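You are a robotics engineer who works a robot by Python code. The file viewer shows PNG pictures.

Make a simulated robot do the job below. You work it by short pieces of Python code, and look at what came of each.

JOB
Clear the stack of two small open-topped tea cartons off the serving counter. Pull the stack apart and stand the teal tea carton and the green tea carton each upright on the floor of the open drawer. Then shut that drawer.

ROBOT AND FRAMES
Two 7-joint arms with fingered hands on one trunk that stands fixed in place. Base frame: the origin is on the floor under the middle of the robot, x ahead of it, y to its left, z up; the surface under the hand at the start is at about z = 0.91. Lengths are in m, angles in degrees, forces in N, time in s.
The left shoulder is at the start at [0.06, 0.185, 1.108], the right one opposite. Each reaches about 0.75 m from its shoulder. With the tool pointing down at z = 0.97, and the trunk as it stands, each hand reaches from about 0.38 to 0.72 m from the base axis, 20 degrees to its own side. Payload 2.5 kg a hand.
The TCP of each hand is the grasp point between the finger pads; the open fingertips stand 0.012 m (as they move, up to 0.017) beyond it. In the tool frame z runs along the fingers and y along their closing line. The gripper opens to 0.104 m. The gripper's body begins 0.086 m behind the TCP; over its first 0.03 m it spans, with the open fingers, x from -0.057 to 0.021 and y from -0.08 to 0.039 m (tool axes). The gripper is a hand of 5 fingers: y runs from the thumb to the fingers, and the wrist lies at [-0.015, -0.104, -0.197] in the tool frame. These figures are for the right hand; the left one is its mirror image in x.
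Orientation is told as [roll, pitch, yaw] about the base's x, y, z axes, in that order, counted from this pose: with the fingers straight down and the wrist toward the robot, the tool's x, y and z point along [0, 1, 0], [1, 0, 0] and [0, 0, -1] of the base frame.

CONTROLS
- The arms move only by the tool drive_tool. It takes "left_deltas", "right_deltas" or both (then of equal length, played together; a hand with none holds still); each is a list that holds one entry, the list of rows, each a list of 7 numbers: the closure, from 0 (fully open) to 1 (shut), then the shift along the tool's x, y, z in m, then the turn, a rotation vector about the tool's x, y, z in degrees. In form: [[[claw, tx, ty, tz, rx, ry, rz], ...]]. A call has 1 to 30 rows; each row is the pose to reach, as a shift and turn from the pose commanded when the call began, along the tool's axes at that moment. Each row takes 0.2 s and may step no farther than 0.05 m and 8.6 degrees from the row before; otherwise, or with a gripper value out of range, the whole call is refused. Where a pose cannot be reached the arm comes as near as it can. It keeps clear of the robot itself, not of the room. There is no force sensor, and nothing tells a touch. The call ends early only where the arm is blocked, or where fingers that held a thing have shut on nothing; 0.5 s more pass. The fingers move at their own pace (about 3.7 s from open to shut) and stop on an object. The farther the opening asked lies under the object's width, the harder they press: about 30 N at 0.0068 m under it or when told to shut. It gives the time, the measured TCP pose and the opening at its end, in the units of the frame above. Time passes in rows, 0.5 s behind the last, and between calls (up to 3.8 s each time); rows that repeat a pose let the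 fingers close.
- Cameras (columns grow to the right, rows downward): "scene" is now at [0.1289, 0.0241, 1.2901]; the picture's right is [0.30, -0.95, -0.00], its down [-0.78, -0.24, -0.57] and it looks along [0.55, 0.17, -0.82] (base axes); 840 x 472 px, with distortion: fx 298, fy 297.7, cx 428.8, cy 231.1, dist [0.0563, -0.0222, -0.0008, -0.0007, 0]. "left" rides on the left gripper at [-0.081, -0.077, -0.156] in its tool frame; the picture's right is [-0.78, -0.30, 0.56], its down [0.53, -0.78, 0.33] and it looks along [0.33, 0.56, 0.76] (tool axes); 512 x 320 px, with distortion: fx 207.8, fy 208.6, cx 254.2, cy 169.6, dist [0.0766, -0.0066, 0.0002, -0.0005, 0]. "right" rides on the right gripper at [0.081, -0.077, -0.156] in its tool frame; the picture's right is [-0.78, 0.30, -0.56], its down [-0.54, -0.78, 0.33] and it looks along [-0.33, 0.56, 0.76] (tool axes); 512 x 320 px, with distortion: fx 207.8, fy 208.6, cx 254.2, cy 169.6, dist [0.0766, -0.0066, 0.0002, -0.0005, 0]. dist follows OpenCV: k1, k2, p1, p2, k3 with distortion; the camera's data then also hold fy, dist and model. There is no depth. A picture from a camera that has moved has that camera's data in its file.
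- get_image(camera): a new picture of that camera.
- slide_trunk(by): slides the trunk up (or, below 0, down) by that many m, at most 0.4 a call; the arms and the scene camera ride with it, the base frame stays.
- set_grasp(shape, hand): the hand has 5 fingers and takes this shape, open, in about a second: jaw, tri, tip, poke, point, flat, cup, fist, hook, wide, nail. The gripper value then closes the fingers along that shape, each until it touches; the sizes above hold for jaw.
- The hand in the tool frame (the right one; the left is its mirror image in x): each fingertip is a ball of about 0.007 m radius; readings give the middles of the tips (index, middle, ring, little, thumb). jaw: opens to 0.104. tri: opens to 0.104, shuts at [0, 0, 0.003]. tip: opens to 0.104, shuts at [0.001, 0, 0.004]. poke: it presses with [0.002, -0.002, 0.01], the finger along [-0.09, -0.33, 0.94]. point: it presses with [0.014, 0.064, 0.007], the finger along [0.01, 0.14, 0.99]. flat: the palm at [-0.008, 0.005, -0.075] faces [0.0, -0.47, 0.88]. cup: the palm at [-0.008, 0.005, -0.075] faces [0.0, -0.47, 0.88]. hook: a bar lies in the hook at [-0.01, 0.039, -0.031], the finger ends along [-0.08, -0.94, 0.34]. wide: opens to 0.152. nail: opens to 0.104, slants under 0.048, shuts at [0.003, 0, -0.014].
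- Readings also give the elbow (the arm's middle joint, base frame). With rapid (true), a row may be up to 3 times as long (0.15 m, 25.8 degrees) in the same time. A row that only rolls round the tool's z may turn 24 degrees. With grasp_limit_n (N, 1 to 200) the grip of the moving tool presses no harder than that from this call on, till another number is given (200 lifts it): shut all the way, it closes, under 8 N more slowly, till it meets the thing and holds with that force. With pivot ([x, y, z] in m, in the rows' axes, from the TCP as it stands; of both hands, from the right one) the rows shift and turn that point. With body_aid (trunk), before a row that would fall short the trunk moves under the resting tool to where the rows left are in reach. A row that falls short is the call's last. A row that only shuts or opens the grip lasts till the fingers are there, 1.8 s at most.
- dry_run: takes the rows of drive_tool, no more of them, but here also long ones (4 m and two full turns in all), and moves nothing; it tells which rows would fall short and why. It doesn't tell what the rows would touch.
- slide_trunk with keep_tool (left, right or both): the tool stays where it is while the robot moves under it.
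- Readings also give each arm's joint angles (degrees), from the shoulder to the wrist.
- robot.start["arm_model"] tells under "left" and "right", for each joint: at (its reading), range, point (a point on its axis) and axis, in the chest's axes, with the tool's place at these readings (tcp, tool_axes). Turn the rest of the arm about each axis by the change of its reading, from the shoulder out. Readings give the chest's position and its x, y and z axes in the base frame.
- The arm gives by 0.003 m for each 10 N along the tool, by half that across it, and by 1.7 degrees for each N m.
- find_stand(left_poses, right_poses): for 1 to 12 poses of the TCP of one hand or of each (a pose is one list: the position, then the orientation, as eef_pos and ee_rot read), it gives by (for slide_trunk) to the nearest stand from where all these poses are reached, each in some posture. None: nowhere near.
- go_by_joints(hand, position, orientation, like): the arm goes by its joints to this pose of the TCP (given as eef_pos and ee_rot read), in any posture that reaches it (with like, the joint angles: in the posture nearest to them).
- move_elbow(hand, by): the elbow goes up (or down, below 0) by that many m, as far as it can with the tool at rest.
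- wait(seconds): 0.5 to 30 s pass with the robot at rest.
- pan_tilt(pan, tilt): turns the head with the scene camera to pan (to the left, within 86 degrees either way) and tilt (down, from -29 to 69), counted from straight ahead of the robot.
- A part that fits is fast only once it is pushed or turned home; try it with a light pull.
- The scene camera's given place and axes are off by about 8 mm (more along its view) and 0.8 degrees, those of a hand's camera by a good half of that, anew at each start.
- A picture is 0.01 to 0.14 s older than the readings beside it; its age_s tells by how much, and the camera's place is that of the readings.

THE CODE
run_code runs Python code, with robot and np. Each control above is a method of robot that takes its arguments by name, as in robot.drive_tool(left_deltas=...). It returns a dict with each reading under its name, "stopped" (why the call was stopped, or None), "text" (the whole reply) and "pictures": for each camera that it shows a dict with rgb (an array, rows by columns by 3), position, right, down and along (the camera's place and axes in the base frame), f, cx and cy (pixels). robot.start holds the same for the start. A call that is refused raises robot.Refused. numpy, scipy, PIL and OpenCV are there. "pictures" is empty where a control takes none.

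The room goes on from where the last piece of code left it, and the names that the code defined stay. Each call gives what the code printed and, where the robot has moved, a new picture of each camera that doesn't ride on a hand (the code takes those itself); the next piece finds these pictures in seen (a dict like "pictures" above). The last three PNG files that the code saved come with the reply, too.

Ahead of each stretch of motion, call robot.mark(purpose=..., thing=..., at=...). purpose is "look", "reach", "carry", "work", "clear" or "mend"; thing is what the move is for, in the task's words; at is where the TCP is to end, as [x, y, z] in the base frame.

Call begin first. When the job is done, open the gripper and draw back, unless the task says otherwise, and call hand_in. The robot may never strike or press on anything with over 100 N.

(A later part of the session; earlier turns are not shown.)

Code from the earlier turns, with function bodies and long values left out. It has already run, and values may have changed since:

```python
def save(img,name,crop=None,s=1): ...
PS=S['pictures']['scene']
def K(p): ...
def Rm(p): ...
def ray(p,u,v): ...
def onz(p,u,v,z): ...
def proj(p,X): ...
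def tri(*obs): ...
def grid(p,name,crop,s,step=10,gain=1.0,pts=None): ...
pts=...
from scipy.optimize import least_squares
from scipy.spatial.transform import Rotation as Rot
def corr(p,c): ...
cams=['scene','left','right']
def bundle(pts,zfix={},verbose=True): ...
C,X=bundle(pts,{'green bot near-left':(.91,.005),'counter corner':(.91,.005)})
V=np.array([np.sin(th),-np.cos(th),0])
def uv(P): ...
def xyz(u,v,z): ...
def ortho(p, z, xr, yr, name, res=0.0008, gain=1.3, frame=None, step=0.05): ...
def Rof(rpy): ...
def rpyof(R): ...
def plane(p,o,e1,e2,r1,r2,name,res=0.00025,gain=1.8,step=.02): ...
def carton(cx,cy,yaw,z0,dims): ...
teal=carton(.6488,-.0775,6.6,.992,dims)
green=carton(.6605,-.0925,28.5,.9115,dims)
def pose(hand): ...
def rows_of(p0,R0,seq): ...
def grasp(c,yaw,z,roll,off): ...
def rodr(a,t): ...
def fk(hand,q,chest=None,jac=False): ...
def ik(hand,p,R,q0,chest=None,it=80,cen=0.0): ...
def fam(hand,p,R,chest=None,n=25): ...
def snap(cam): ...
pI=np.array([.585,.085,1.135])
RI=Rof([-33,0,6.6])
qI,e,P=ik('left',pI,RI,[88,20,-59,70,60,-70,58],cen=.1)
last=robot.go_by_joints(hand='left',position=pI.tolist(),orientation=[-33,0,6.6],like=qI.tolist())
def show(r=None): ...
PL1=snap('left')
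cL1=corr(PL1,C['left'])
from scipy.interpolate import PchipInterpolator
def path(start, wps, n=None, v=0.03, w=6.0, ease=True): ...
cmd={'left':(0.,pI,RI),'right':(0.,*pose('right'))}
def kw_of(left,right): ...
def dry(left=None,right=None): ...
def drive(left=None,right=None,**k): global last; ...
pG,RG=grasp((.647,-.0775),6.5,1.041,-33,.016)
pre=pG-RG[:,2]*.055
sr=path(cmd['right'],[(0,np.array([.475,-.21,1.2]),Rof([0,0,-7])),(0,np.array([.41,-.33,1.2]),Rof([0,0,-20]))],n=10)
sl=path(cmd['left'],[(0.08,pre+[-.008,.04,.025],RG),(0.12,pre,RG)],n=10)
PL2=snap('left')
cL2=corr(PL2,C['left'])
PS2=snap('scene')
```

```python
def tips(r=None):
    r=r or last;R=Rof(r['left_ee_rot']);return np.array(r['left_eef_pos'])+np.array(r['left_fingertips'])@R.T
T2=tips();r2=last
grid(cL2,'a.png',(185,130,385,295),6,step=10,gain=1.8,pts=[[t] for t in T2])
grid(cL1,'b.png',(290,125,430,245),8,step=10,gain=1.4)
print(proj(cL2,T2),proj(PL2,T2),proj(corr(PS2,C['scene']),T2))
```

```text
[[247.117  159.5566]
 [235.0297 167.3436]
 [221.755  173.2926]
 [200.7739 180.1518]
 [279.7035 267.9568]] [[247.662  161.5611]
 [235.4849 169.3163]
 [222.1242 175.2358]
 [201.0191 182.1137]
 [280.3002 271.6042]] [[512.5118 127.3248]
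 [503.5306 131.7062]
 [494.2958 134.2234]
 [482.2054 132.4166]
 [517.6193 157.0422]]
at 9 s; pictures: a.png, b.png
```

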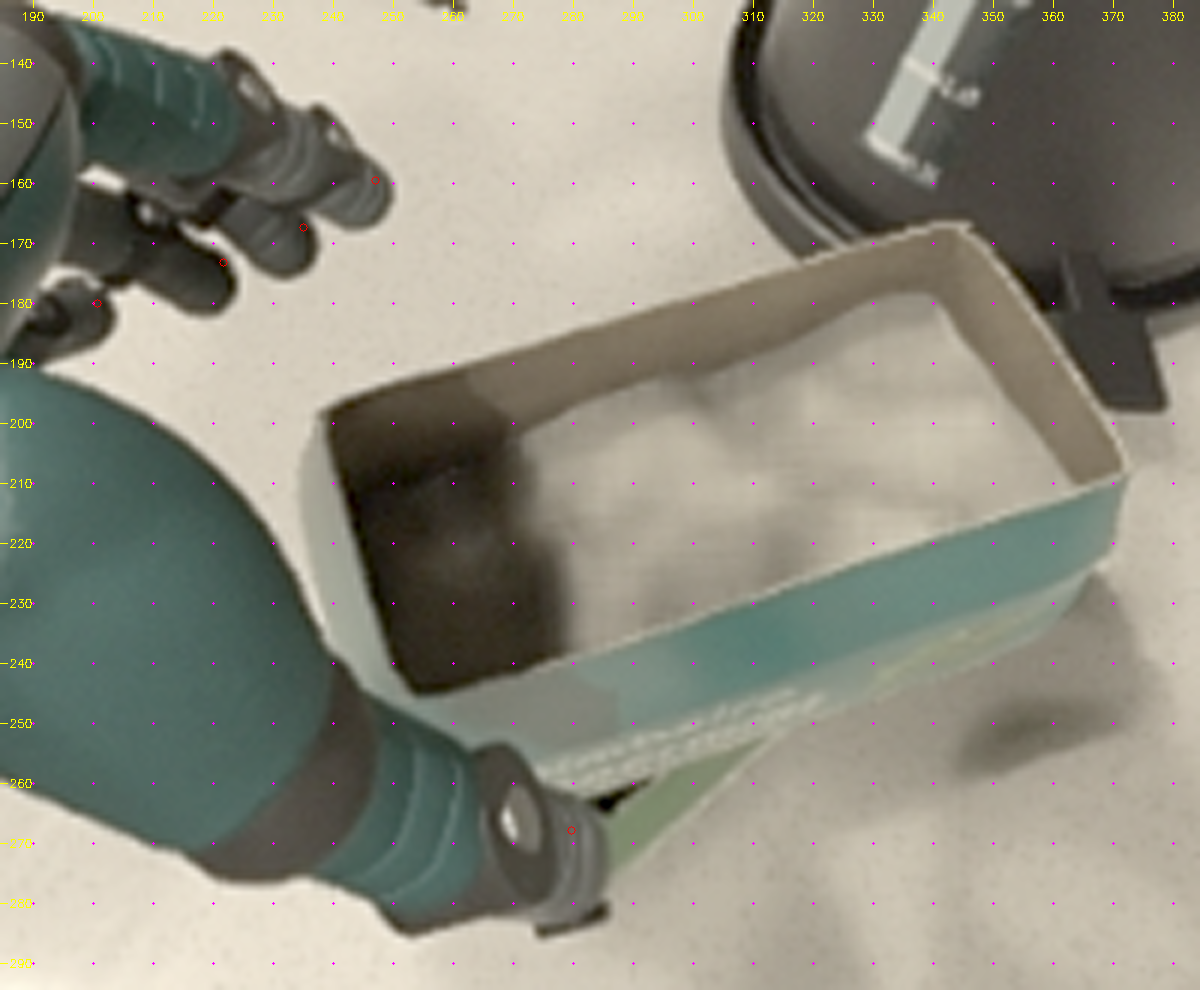

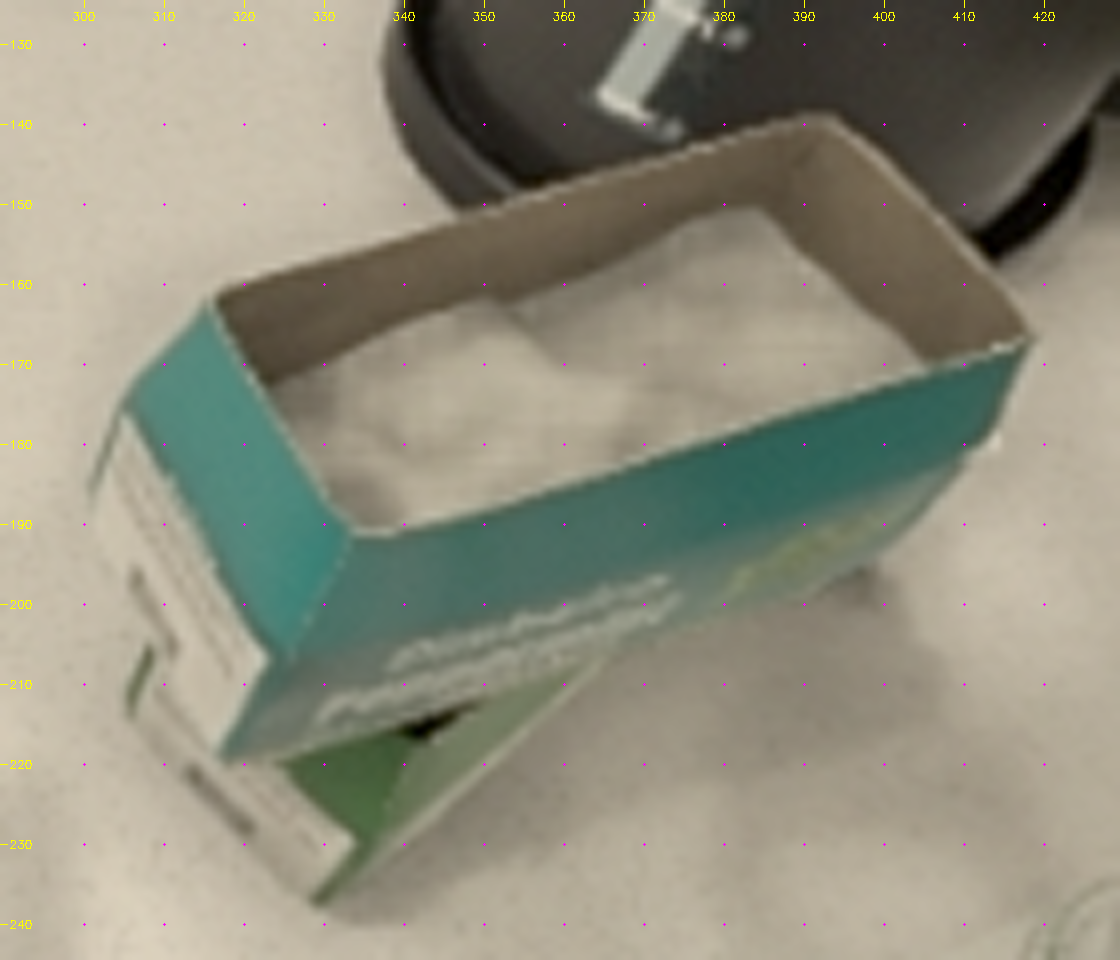

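```python
add={'teal top near-left':[(PL1,333.5,191.5),(PL2,251.5,246.5)],'teal top far-left':[(PL1,315.3,161.5),(PL2,237.5,198)],
'teal top near-right':[(PL1,419,166.3),(PL2,373,207.7)],'teal top far-right':[(PL1,392.5,138.3),(PL2,345.5,165.8)],
'teal mid near-left':[(PL1,325,207)],'teal bot near-left':[(PL1,317.3,219.8)],'green bot near-left':[(PL1,329,238)],'green top near-left':[(PL1,340.5,217.5)]}
for k in add: pts[k]=pts[k]+add[k]
def bundle(pts,zfix={},known=[],verbose=True):
    names=list(pts);X0=np.array([tri(*pts[n])[0] for n in names])
    sg=np.concatenate([[.005,.005,.008]+[np.radians(.5)]*3]+[[.003,.003,.004]+[np.radians(.3)]*3]*2)
    def res(x):
        C={c:x[6*i:6*i+6] for i,c in enumerate(cams)};X=x[18:].reshape(-1,3);r=list(x[:18]/sg);cache={}
        def cc(p):
            if id(p) not in cache: cache[id(p)]=corr(p,C[p['cam']])
            return cache[id(p)]
        for n,Xi in zip(names,X):
            for p,u,v in pts[n]: r+=list((proj(cc(p),Xi)[0]-[u,v])/0.8)
            if n in zfix: r.append((Xi[2]-zfix[n][0])/zfix[n][1])
        for p,Xk,u,v,s in known: r+=list((proj(cc(p),Xk)[0]-[u,v])/s)
        return np.array(r)
    s=least_squares(res,np.concatenate([np.zeros(18),X0.ravel()]),loss='soft_l1',f_scale=2,x_scale=0.01)
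    C={c:s.x[6*i:6*i+6] for i,c in enumerate(cams)};X=dict(zip(names,s.x[18:].reshape(-1,3)))
    if verbose:
        for c in C: print(c,C[c][:3],np.degrees(C[c][3:]))
        for n in names: print(n,X[n],uv(X[n])[:2],[np.round(proj(corr(p,C[p['cam']]),X[n])[0]-[u,v],1).tolist() for p,u,v in pts[n]])
    return C,X
known=[(PL2,T2[i],u,v,2.) for i,(u,v) in enumerate([(244,161.5),(231.5,170),(218.3,176.3),(198,181.5)])]
zfix={'green bot near-left':(.91,.005),'counter corner':(.91,.005)}
C,X=bundle(pts,zfix,known)
print(np.mean([X[k] for k in X if k.startswith('teal top')],0))
```

```text
scene [ 0.0054 -0.0024  0.0069] [0.1795 0.7574 0.1668]
left [ 0.0023 -0.0015  0.0001] [-0.4422  0.2817  0.4251]
right [-0.0007  0.0013 -0.0022] [-0.0497  0.004  -0.0726]
teal top near-left [ 0.6135 -0.0219  1.0722] [0.4199 0.4478] [[0.1, -0.1], [-0.4, 0.2], [0.1, -0.1], [0.1, 0.5], [-0.2, -0.5]]
teal top far-left [ 0.6625 -0.0167  1.0719] [0.4583 0.4786] [[-0.0, -0.2], [-0.2, 0.1], [-0.1, -0.2], [-0.2, 0.6], [0.2, -0.3]]
teal top near-right [ 0.6271 -0.1424  1.0696] [0.3446 0.5429] [[-0.2, 0.2], [-0.3, -0.1], [0.5, 0.1], [-0.1, -0.4]]
teal top far-right [ 0.6779 -0.1379  1.0696] [0.3839 0.5755] [[0.2, -0.1], [0.2, 0.3], [0.5, 0.5], [-0.8, -0.3]]
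teal mid near-left [ 0.6085 -0.0163  1.0418] [0.4203 0.4403] [[-0.1, -0.0], [-0.2, 0.3], [-0.1, 0.0], [0.2, -0.2]]
teal bot near-left [ 0.6083 -0.0149  0.9928] [0.4211 0.4392] [[-0.3, 0.0], [0.4, -0.0], [0.1, -0.5], [-0.4, 0.5]]
green bot near-left [ 0.5981 -0.05    0.9118] [0.3892 0.4569] [[-0.1, 0.1], [0.1, 0.0], [0.1, -0.2], [-0.3, 0.1]]
green mid near-left [ 0.5963 -0.0492  0.96  ] [0.3885 0.4551] [[0.8, 0.6], [-0.6, -1.0], [0.1, -0.1]]
green top near-left [ 0.6055 -0.0531  0.9902] [0.3923 0.4643] [[0.5, -0.0], [0.3, -0.8], [-0.3, 0.9], [0.6, 0.4]]
bottle cap [ 0.5231 -0.139   1.1268] [0.2733 0.4672] [[-0.4, -0.2], [0.4, 0.4]]
counter corner [ 0.3756 -0.0902  0.9063] [0.203  0.3286] [[0.3, -0.1], [-0.3, -0.1]]
front top far outer [0.5642 0.6065 0.572 ] [ 0.8277 -0.0328] [[-0.1, 0.0], [0.0, -0.1]]
front top far inner [0.5714 0.5886 0.5807] [ 0.8202 -0.015 ] [[-0.0, 0.0], [0.0, -0.0]]
handle far [0.3912 0.4856 0.5151] [ 0.6198 -0.0689] [[-0.2, 0.1], [0.1, -0.2]]
handle near [0.2501 0.3473 0.5117] [ 0.4222 -0.0702] [[0.0, -0.0], [-0.0, 0.0]]
h2 far [0.6747 0.2053 0.6605] [0.6234 0.3297] [[-0.0, 0.0], [0.0, -0.0]]
h2 near [0.5329 0.0641 0.6601] [0.4233 0.33  ] [[0.1, -0.0], [-0.0, 0.1]]
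h1 near [0.5324 0.0642 0.8053] [0.423  0.3296] [[0.0, -0.0], [-0.0, 0.0]]
h1 far [0.6794 0.2054 0.8   ] [0.6268 0.333 ] [[-0.2, 0.1], [0.1, -0.3]]
wall top inner corner [0.5486 0.5462 0.5575] [ 0.7741 -0.001 ] [[-0.3, 0.1], [0.2, -0.4]]
floor corner [0.5481 0.5396 0.4878] [0.7692 0.0033] [[0.6, -0.2], [-0.4, 1.0]]
card1 ridge far [0.5747 0.4257 0.5234] [0.7078 0.1029] [[0.1, -0.0], [-0.1, 0.1]]
card1 ridge near [0.514  0.3642 0.5204] [0.6214 0.1037] [[0.1, -0.0], [-0.1, 0.2]]
card1 foot near front [0.4984 0.3812 0.4711] [0.6223 0.0807] [[0.0, -0.0], [-0.0, 0.0]]
card1 foot near back [0.5296 0.3517 0.4711] [0.6236 0.1236] [[-0.1, 0.0], [0.1, -0.1]]
card2 ridge far [0.4591 0.3118 0.5317] [0.5455 0.1022] [[-0.2, 0.1], [0.1, -0.3]]
card2 ridge near [0.3983 0.2506 0.5197] [0.4592 0.1028] [[0.5, -0.2], [-0.3, 0.7]]
card2 foot near front [0.3821 0.2655 0.4688] [0.4582 0.0808] [[-0.1, 0.0], [0.1, -0.2]]
card2 foot near back [0.4134 0.2357 0.4691] [0.4594 0.1241] [[0.3, -0.1], [-0.2, 0.4]]
roller end [0.2928 0.1849 0.5026] [0.338  0.0751] [[-0.1, 0.1], [0.1, -0.2]]
roller neck [0.371  0.1081 0.5002] [0.3394 0.1847] [[-0.4, 0.1], [0.2, -0.5]]
roller tip [0.4445 0.0335 0.5081] [0.339  0.2894] [[-0.3, -0.3], [-0.1, 0.1], [0.3, 0.5]]
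[ 0.6452 -0.0797  1.0708]
at 9 s; pictures: none, as the robot has not moved
```

```python
dims=(.061,.134,.05,.050,.122,.080)
teal=carton(.6452,-.0797,6.7,.991,dims)
pG,RG=grasp((.6445,-.0797),6.7,1.040,-33,.016)
robot.mark(purpose='reach',thing='teal tea carton',at=pG.tolist())
drive(path(cmd['left'],[(.2,pG,RG)],n=6))
P3=snap('left');grid(corr(P3,C['left']),'a.png',(140,80,440,320),3,step=20,gain=1.6,pts=teal)
PS3=snap('scene');grid(corr(PS3,C['scene']),'b.png',(400,0,680,260),3,step=20,gain=1.5,pts=teal)
```

```text
left error [ 0.0005 -0.0007 -0.0001] [-0.   0.2  0.1]
stopped None
t 10.6
left_eef_pos [0.6431, -0.0645, 1.0399]
left_ee_rot [-33.0, 0.2, 6.8]
left_gripper_width 0.0846
left_fingertips [[-0.0059, 0.0489, 0.0038], [0.0113, 0.0473, 0.0035], [0.0275, 0.0504, -0.0001], [0.0415, 0.0481, -0.0147], [-0.0008, -0.0485, 0.0036]]
left_joint angles [94.1, 7.4, -73.8, 51.6, 70.0, -59.1, 63.8]
left_elbow [0.3319, 0.2025, 1.1313]
right_eef_pos [0.4093, -0.3308, 1.1994]
right_elbow [0.1604, -0.4116, 1.2162]
chest position [0.0042, -0.0023, 1.1088]
at 11 s; pictures: scene, a.png, b.png
```

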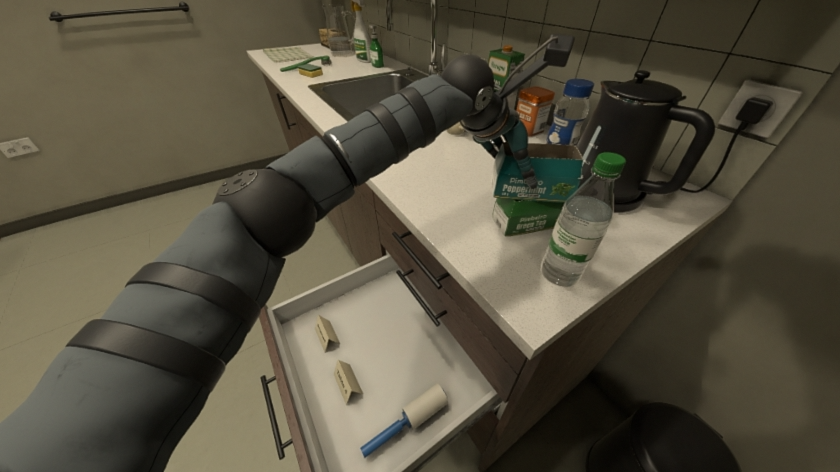

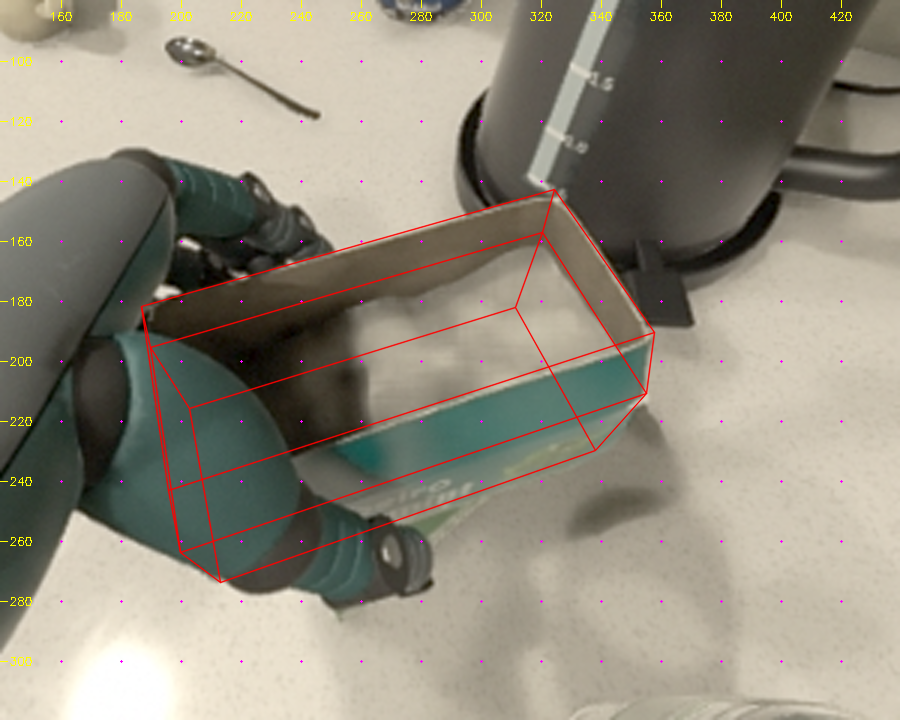

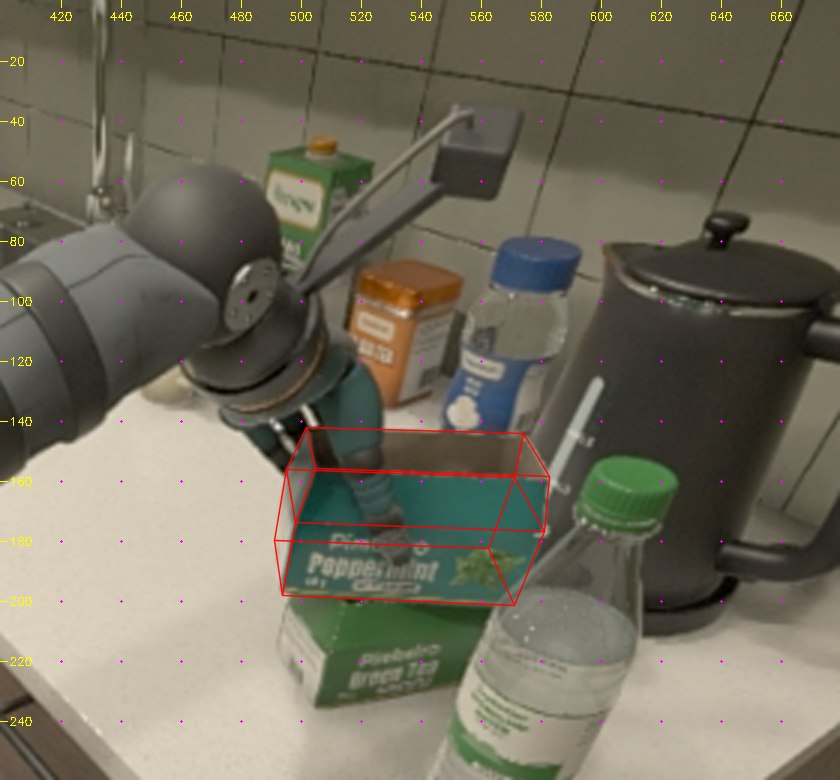

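```python
g,p,R=cmd['left']
drive([(1.,p,R)],grasp_limit_n=8)
P4=snap('left');grid(corr(P4,C['left']),'a.png',(140,80,440,320),3,step=20,gain=1.6,pts=teal)
PS4=snap('scene');grid(corr(PS4,C['scene']),'b.png',(440,80,640,260),4,step=20,gain=1.5,pts=teal)
print(last['text'])
```

```text
left error [0.0001 0.0002 0.    ] [ 0.1  0.  -0. ]
stopped None
t 12.7
left_eef_pos [0.6432, -0.0643, 1.0399]
left_ee_rot [-32.9, 0.2, 6.8]
left_gripper_width 0.0619
left_fingertips [[-0.0061, 0.0342, 0.0039], [0.0104, 0.0336, 0.004], [0.0269, 0.0338, 0.0002], [0.0411, 0.0408, -0.0121], [-0.0007, -0.042, 0.0024]]
left_joint angles [94.0, 7.4, -73.8, 51.6, 70.0, -59.1, 63.7]
left_elbow [0.3319, 0.2025, 1.1313]
right_eef_pos [0.4093, -0.3308, 1.1994]
right_elbow [0.1604, -0.4116, 1.2162]
chest position [0.0043, -0.0022, 1.1088]
t: 12.7
left_eef_pos: [0.6432, -0.0643, 1.0399]
left_ee_rot: [-32.9, 0.2, 6.8]
left_gripper_width: 0.0619
left_shape: jaw
left_fingertips: [[-0.0061, 0.0342, 0.0039], [0.0104, 0.0336, 0.004], [0.0269, 0.0338, 0.0002], [0.0411, 0.0408, -0.0121], [-0.0007, -0.042, 0.0024]]
left_joint angles: [94.0, 7.4, -73.8, 51.6, 70.0, -59.1, 63.7]
left_elbow: [0.3319, 0.2025, 1.1313]
right_eef_pos: [0.4093, -0.3308, 1.1994]
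right_ee_rot: [0.1, 0.1, -20.0]
right_gripper_width: 0.1034
right_shape: jaw
right_fingertips: [[0.0058, 0.0584, 0.0034], [-0.0102, 0.0597, 0.004], [-0.0282, 0.0592, -0.0001], [-0.0429, 0.0575, -0.0193], [0.0004, -0.0596, 0.002]]
right_joint angles: [135.4, 61.8, -83.2, 91.1, -95.8, 111.1, -136.9]
right_elbow: [0.1604, -0.4116, 1.2162]
left joints allow a turn about the tool's z of: [50.0, -30.0]
trunk travel left (down, up): [-0.663, 0.187]
chest position: [0.0043, -0.0022, 1.1088]
chest axes: [[1.0, 0.0, -0.0042], [0.0, 1.0, 0.0016], [0.0042, -0.0016, 1.0]]
head pan, tilt: [12.0, 42.0]
at 13 s; pictures: scene, a.png, b.png
```

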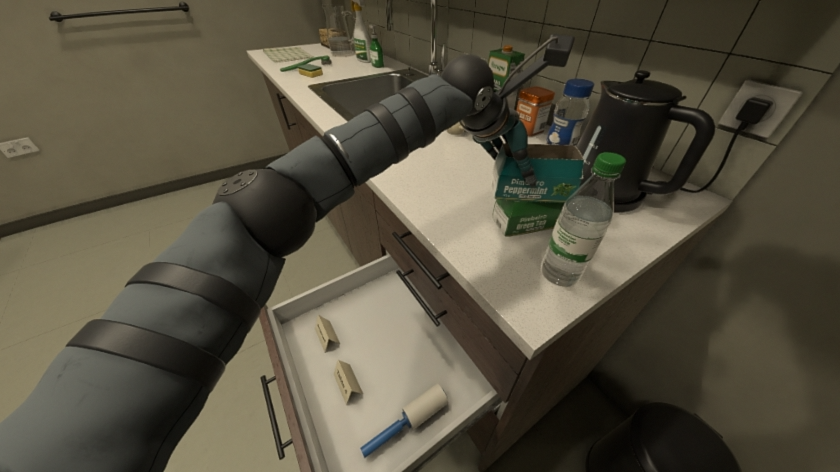

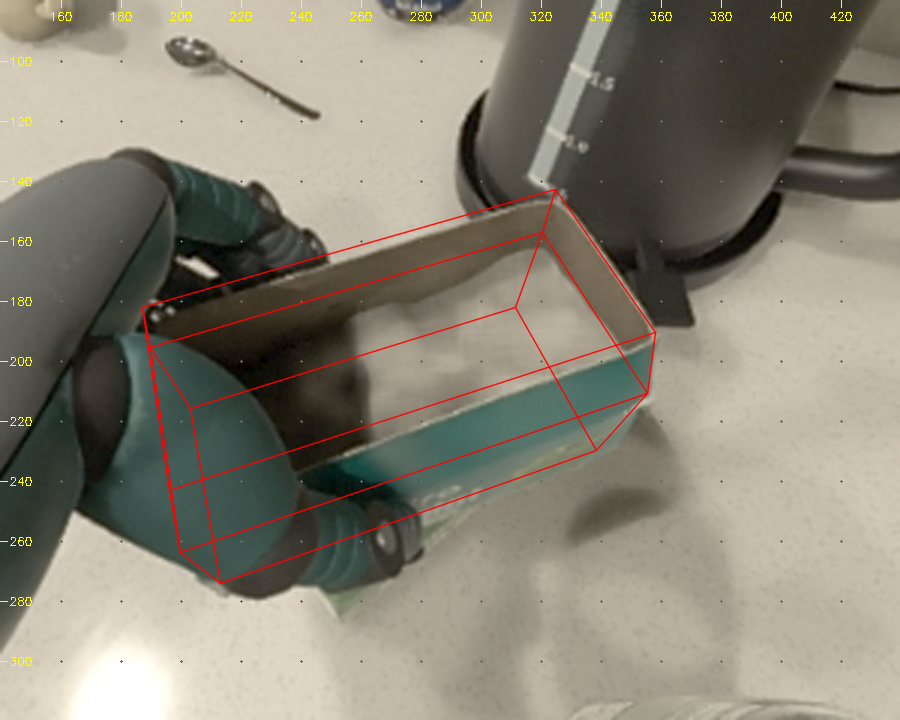

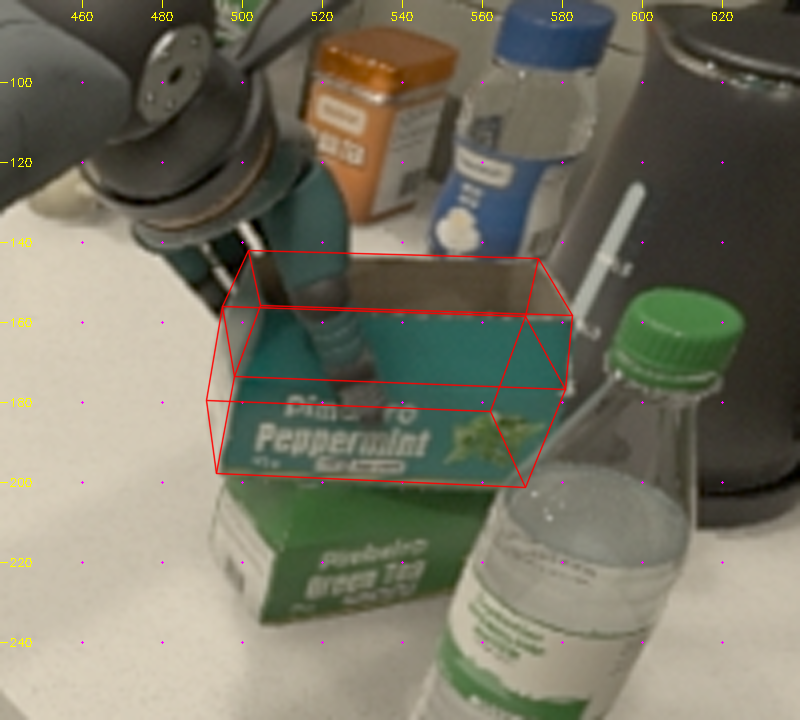

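```python
pG_t,RG_t=pose('left')
robot.mark(purpose='carry',thing='teal tea carton',at=xyz(.468,.21,.52).tolist())
g,p,R=cmd['left']
drive(path(cmd['left'],[(1,p+[0,.002,.022],R),(1,p+[-.012,.045,.035],R)],n=6))
P5=snap('left');PS5=snap('scene')
def moved(poly,p0,R0):
    p,R=pose('left');return [(q-p0)@R0@R.T+p for q in poly]
grid(corr(P5,C['left']),'a.png',(140,80,440,320),3,step=20,gain=1.6,pts=moved(teal,pG_t,RG_t))
grid(corr(PS5,C['scene']),'b.png',(420,60,640,260),4,step=20,gain=1.5,pts=moved(teal,pG_t,RG_t))
RP=Rof([-33,0,44.8])
wps=[(1,xyz(.50,.32,1.06),Rof([-33,0,24])),(1,xyz(.51,.19,.985),Rof([-33,0,42])),(1,xyz(.49,.17,.82),RP),(1,xyz(.468,.195,.60),RP)]
sq=path(cmd['left'],wps,v=.036);print(len(sq));dry(sq+[(1,xyz(.468,.21,.515),RP)])
```

```text
left error [-0.001   0.0011 -0.0002] [-0.1 -0.2 -0.2]
stopped None
t 14.3
left_eef_pos [0.6302, -0.0182, 1.0747]
left_ee_rot [-33.0, 0.0, 6.6]
left_gripper_width 0.0619
left_fingertips [[-0.0061, 0.0342, 0.0039], [0.0104, 0.0336, 0.004], [0.0279, 0.0339, 0.0002], [0.0417, 0.0388, -0.0121], [-0.0007, -0.042, 0.0024]]
left_joint angles [97.4, 16.6, -73.1, 60.2, 74.3, -63.3, 62.9]
left_elbow [0.321, 0.2463, 1.1516]
right_eef_pos [0.4093, -0.3308, 1.1994]
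right_elbow [0.161, -0.4134, 1.2146]
chest position [0.0043, -0.0017, 1.1083]
22
every row is in reach
left fingertips at the last pose, as now bent (base frame): [[0.511, 0.198, 0.513], [0.501, 0.208, 0.504], [0.489, 0.219, 0.498], [0.48, 0.236, 0.5], [0.453, 0.148, 0.511]]
at 14 s; pictures: scene, a.png, b.png
```

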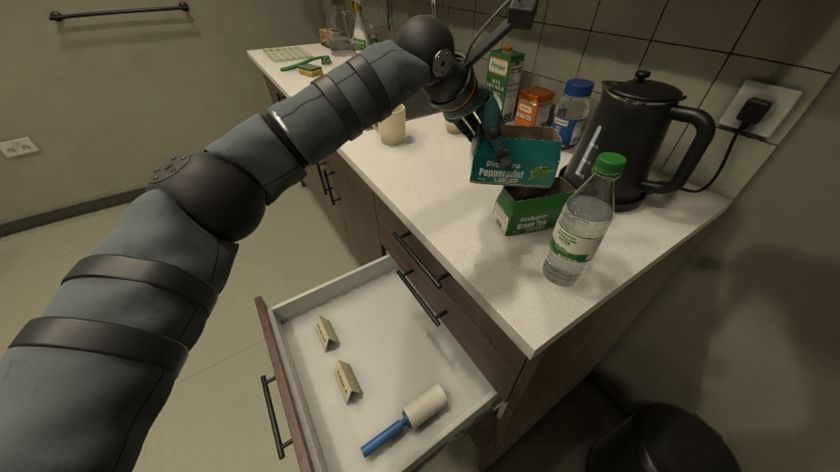

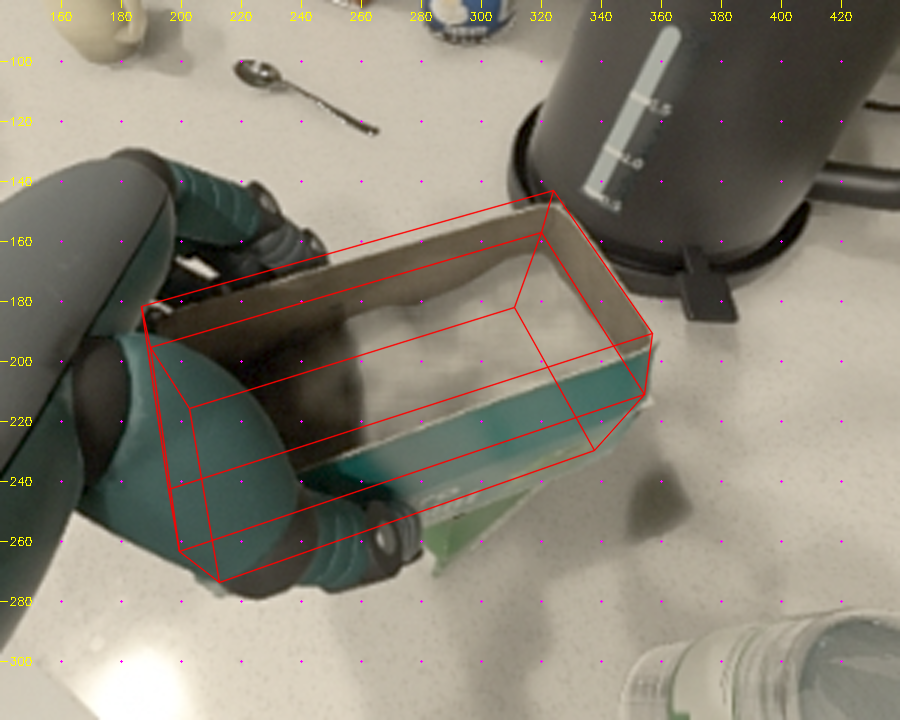

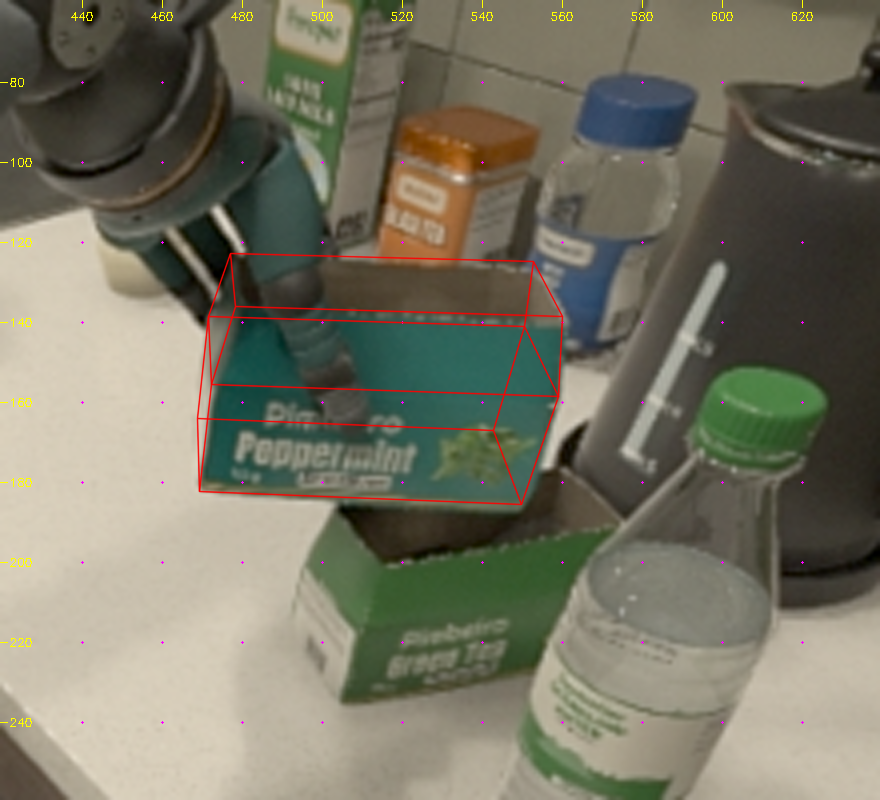

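```python
for g,p,R in sq:
    q=np.vstack([(a-pG_t)@RG_t@R.T+p for a in teal]);print(uv(p).round(3),'vmax %.3f zmin %.3f'%((q@V).max(),q[:,2].min()))
drive(sq)
P6=snap('left');PS6=snap('scene')
grid(corr(P6,C['left']),'a.png',(0,0,512,320),3,step=20,gain=1.3,pts=moved(teal,pG_t,RG_t))
grid(corr(PS6,C['scene']),'b.png',(240,200,560,472),4,step=20,gain=1.5,pts=moved(teal,pG_t,RG_t))
```

```text
[0.442 0.446 1.075] vmax 0.530 zmin 1.025
[0.455 0.424 1.074] vmax 0.509 zmin 1.025
[0.472 0.392 1.071] vmax 0.479 zmin 1.022
[0.485 0.361 1.067] vmax 0.449 zmin 1.018
[0.497 0.331 1.062] vmax 0.419 zmin 1.013
[0.505 0.3   1.055] vmax 0.388 zmin 1.006
[0.511 0.263 1.042] vmax 0.351 zmin 0.993
[0.514 0.227 1.023] vmax 0.314 zmin 0.974
[0.513 0.2   1.002] vmax 0.285 zmin 0.953
[0.508 0.188 0.979] vmax 0.272 zmin 0.930
[0.502 0.182 0.95 ] vmax 0.266 zmin 0.901
[0.497 0.177 0.916] vmax 0.260 zmin 0.866
[0.493 0.173 0.878] vmax 0.256 zmin 0.829
[0.49  0.17  0.841] vmax 0.253 zmin 0.792
[0.49  0.17  0.806] vmax 0.253 zmin 0.757
[0.489 0.172 0.772] vmax 0.254 zmin 0.723
[0.486 0.174 0.738] vmax 0.257 zmin 0.689
[0.482 0.178 0.704] vmax 0.261 zmin 0.655
[0.478 0.183 0.67 ] vmax 0.266 zmin 0.621
[0.473 0.189 0.636] vmax 0.271 zmin 0.587
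[0.47  0.193 0.612] vmax 0.275 zmin 0.563
[0.468 0.195 0.6  ] vmax 0.278 zmin 0.551
left error [ 0.0018 -0.0013 -0.0021] [ 0.   0.  -0.3]
stopped None
t 19.9
left_eef_pos [0.4713, 0.1901, 0.5979]
left_ee_rot [-33.0, 0.0, 44.5]
left_gripper_width 0.0618
left_fingertips [[-0.0051, 0.033, 0.0041], [0.0104, 0.0336, 0.004], [0.0276, 0.0332, 0.0005], [0.0418, 0.0367, -0.0124], [0.0006, -0.042, 0.003]]
left_joint angles [33.1, 40.3, -86.4, 78.3, -17.9, -45.5, 154.5]
left_elbow [0.1823, 0.3446, 0.9264]
right_eef_pos [0.41, -0.3299, 1.2004]
right_elbow [0.1623, -0.4126, 1.2127]
chest position [0.0053, -0.0006, 1.1082]
at 20 s; pictures: scene, a.png, b.png
```

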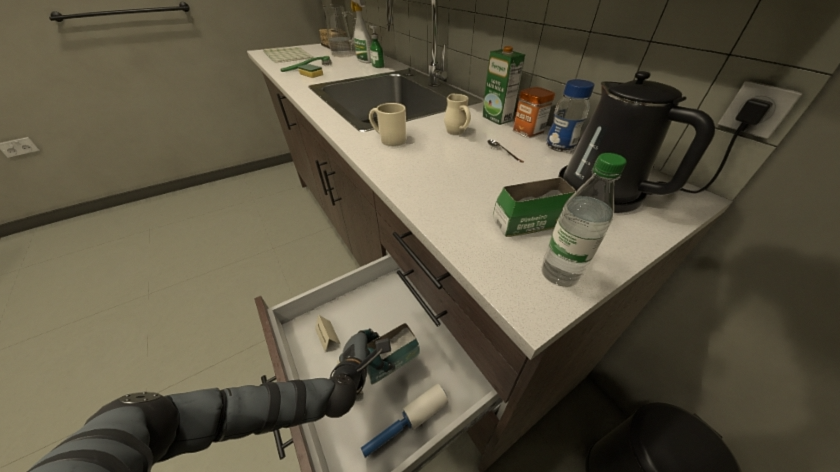

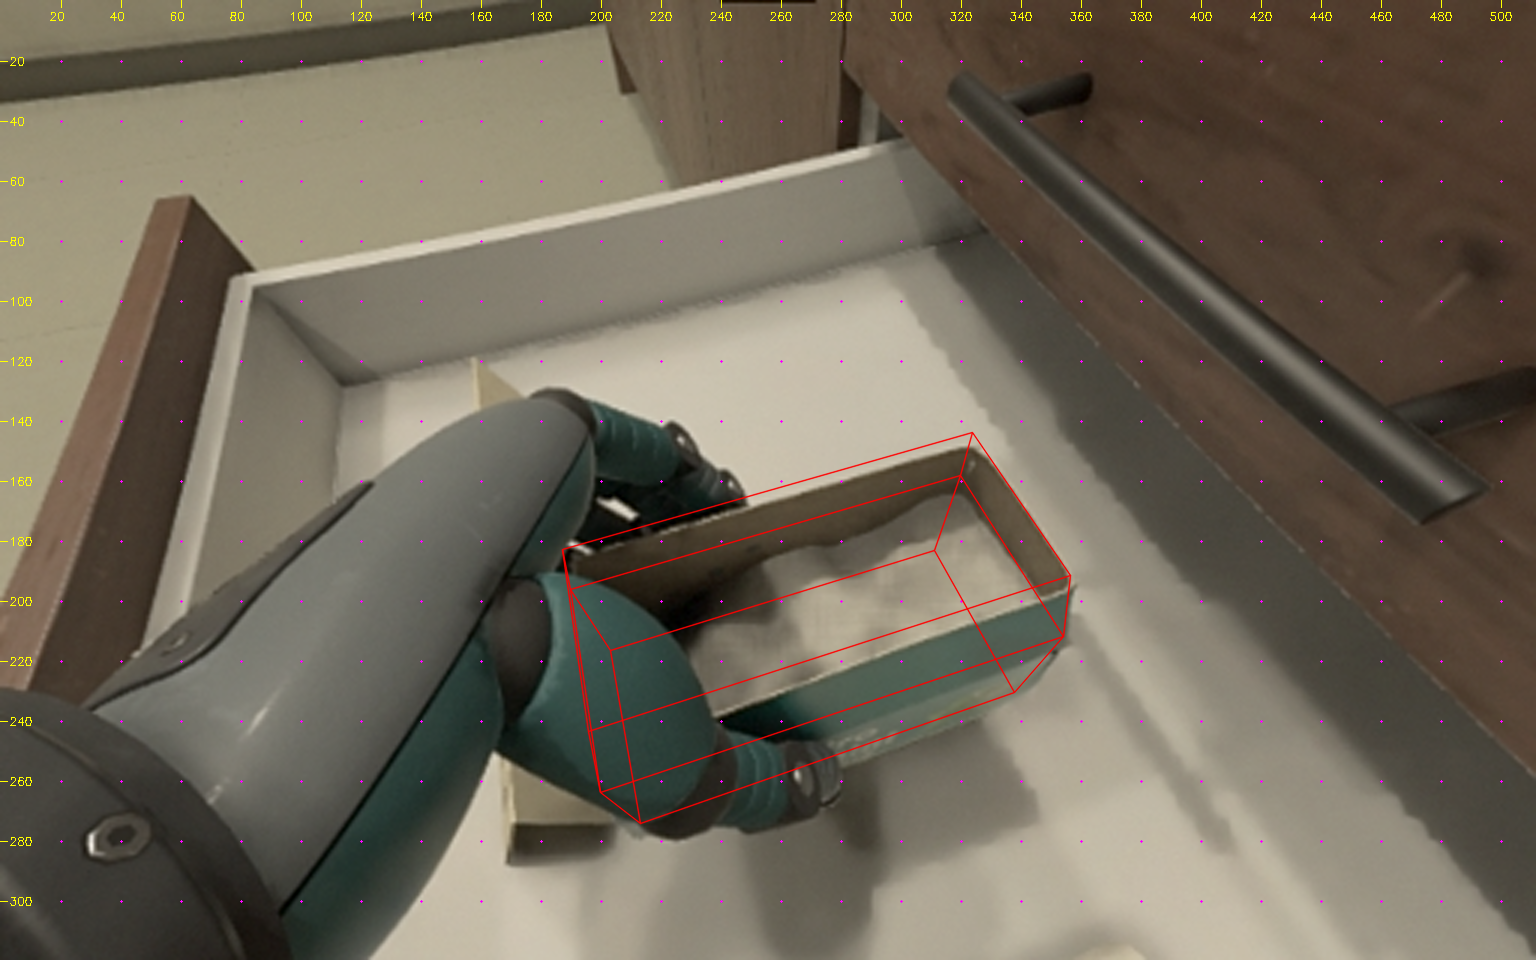

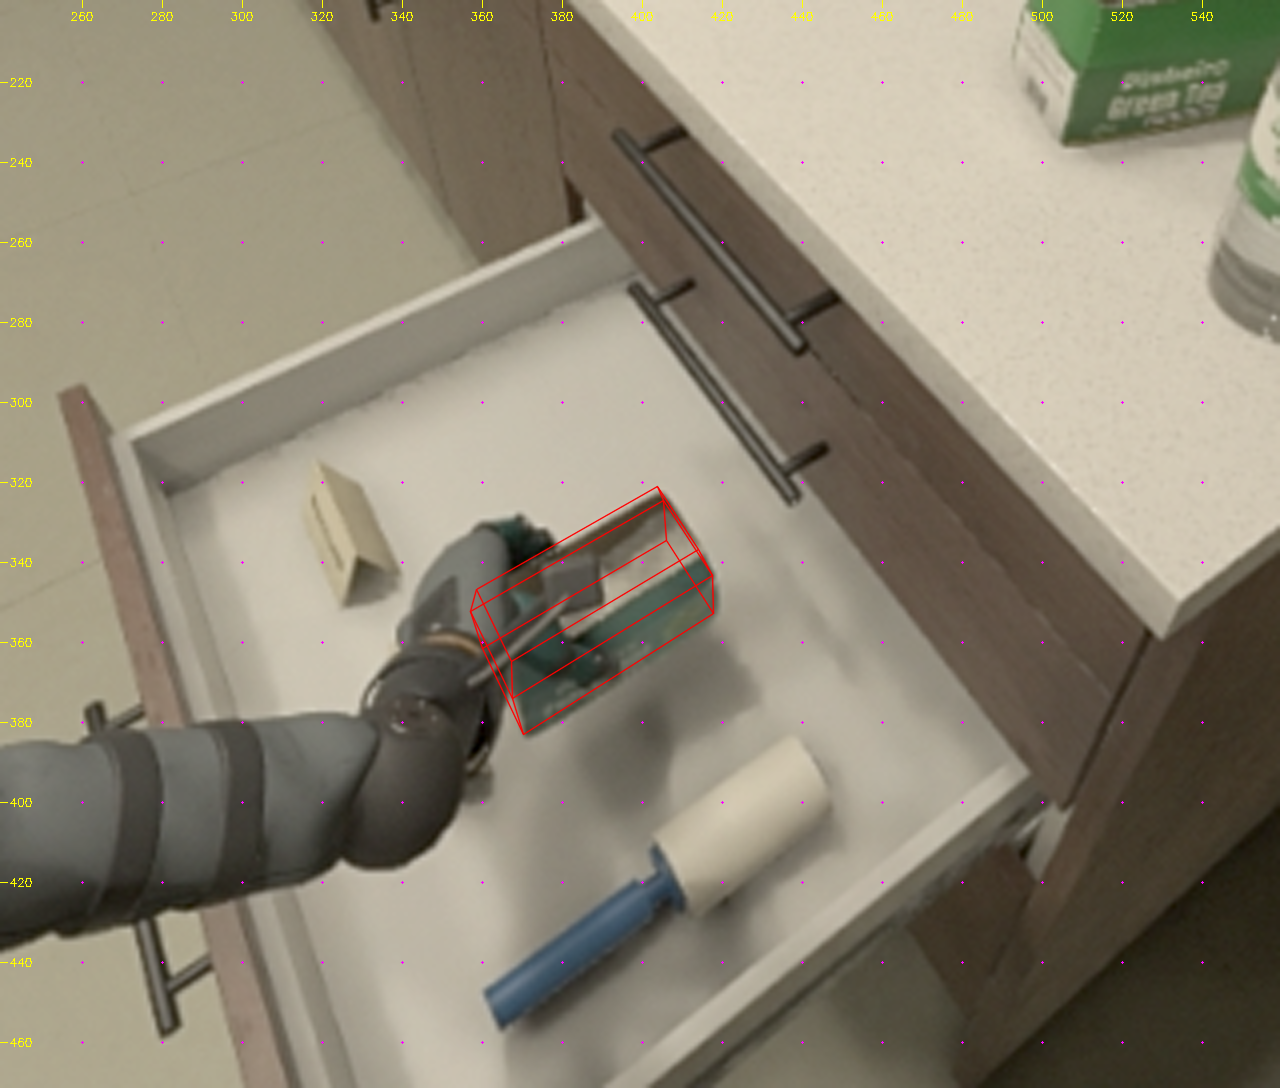

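```python
c6=corr(P6,C['left'])
mk=[[X[k]] for k in X]
grid(c6,'a.png',(40,55,180,140),8,step=10,gain=1.2,pts=mk)
grid(c6,'b.png',(150,240,230,300),12,step=10,gain=1.6,pts=mk)
grid(corr(PS,C['scene']),'c.png',(290,205,400,315),9,step=10,gain=1.2,pts=mk)
```

```text
at 20 s; pictures: a.png, b.png, c.png
```

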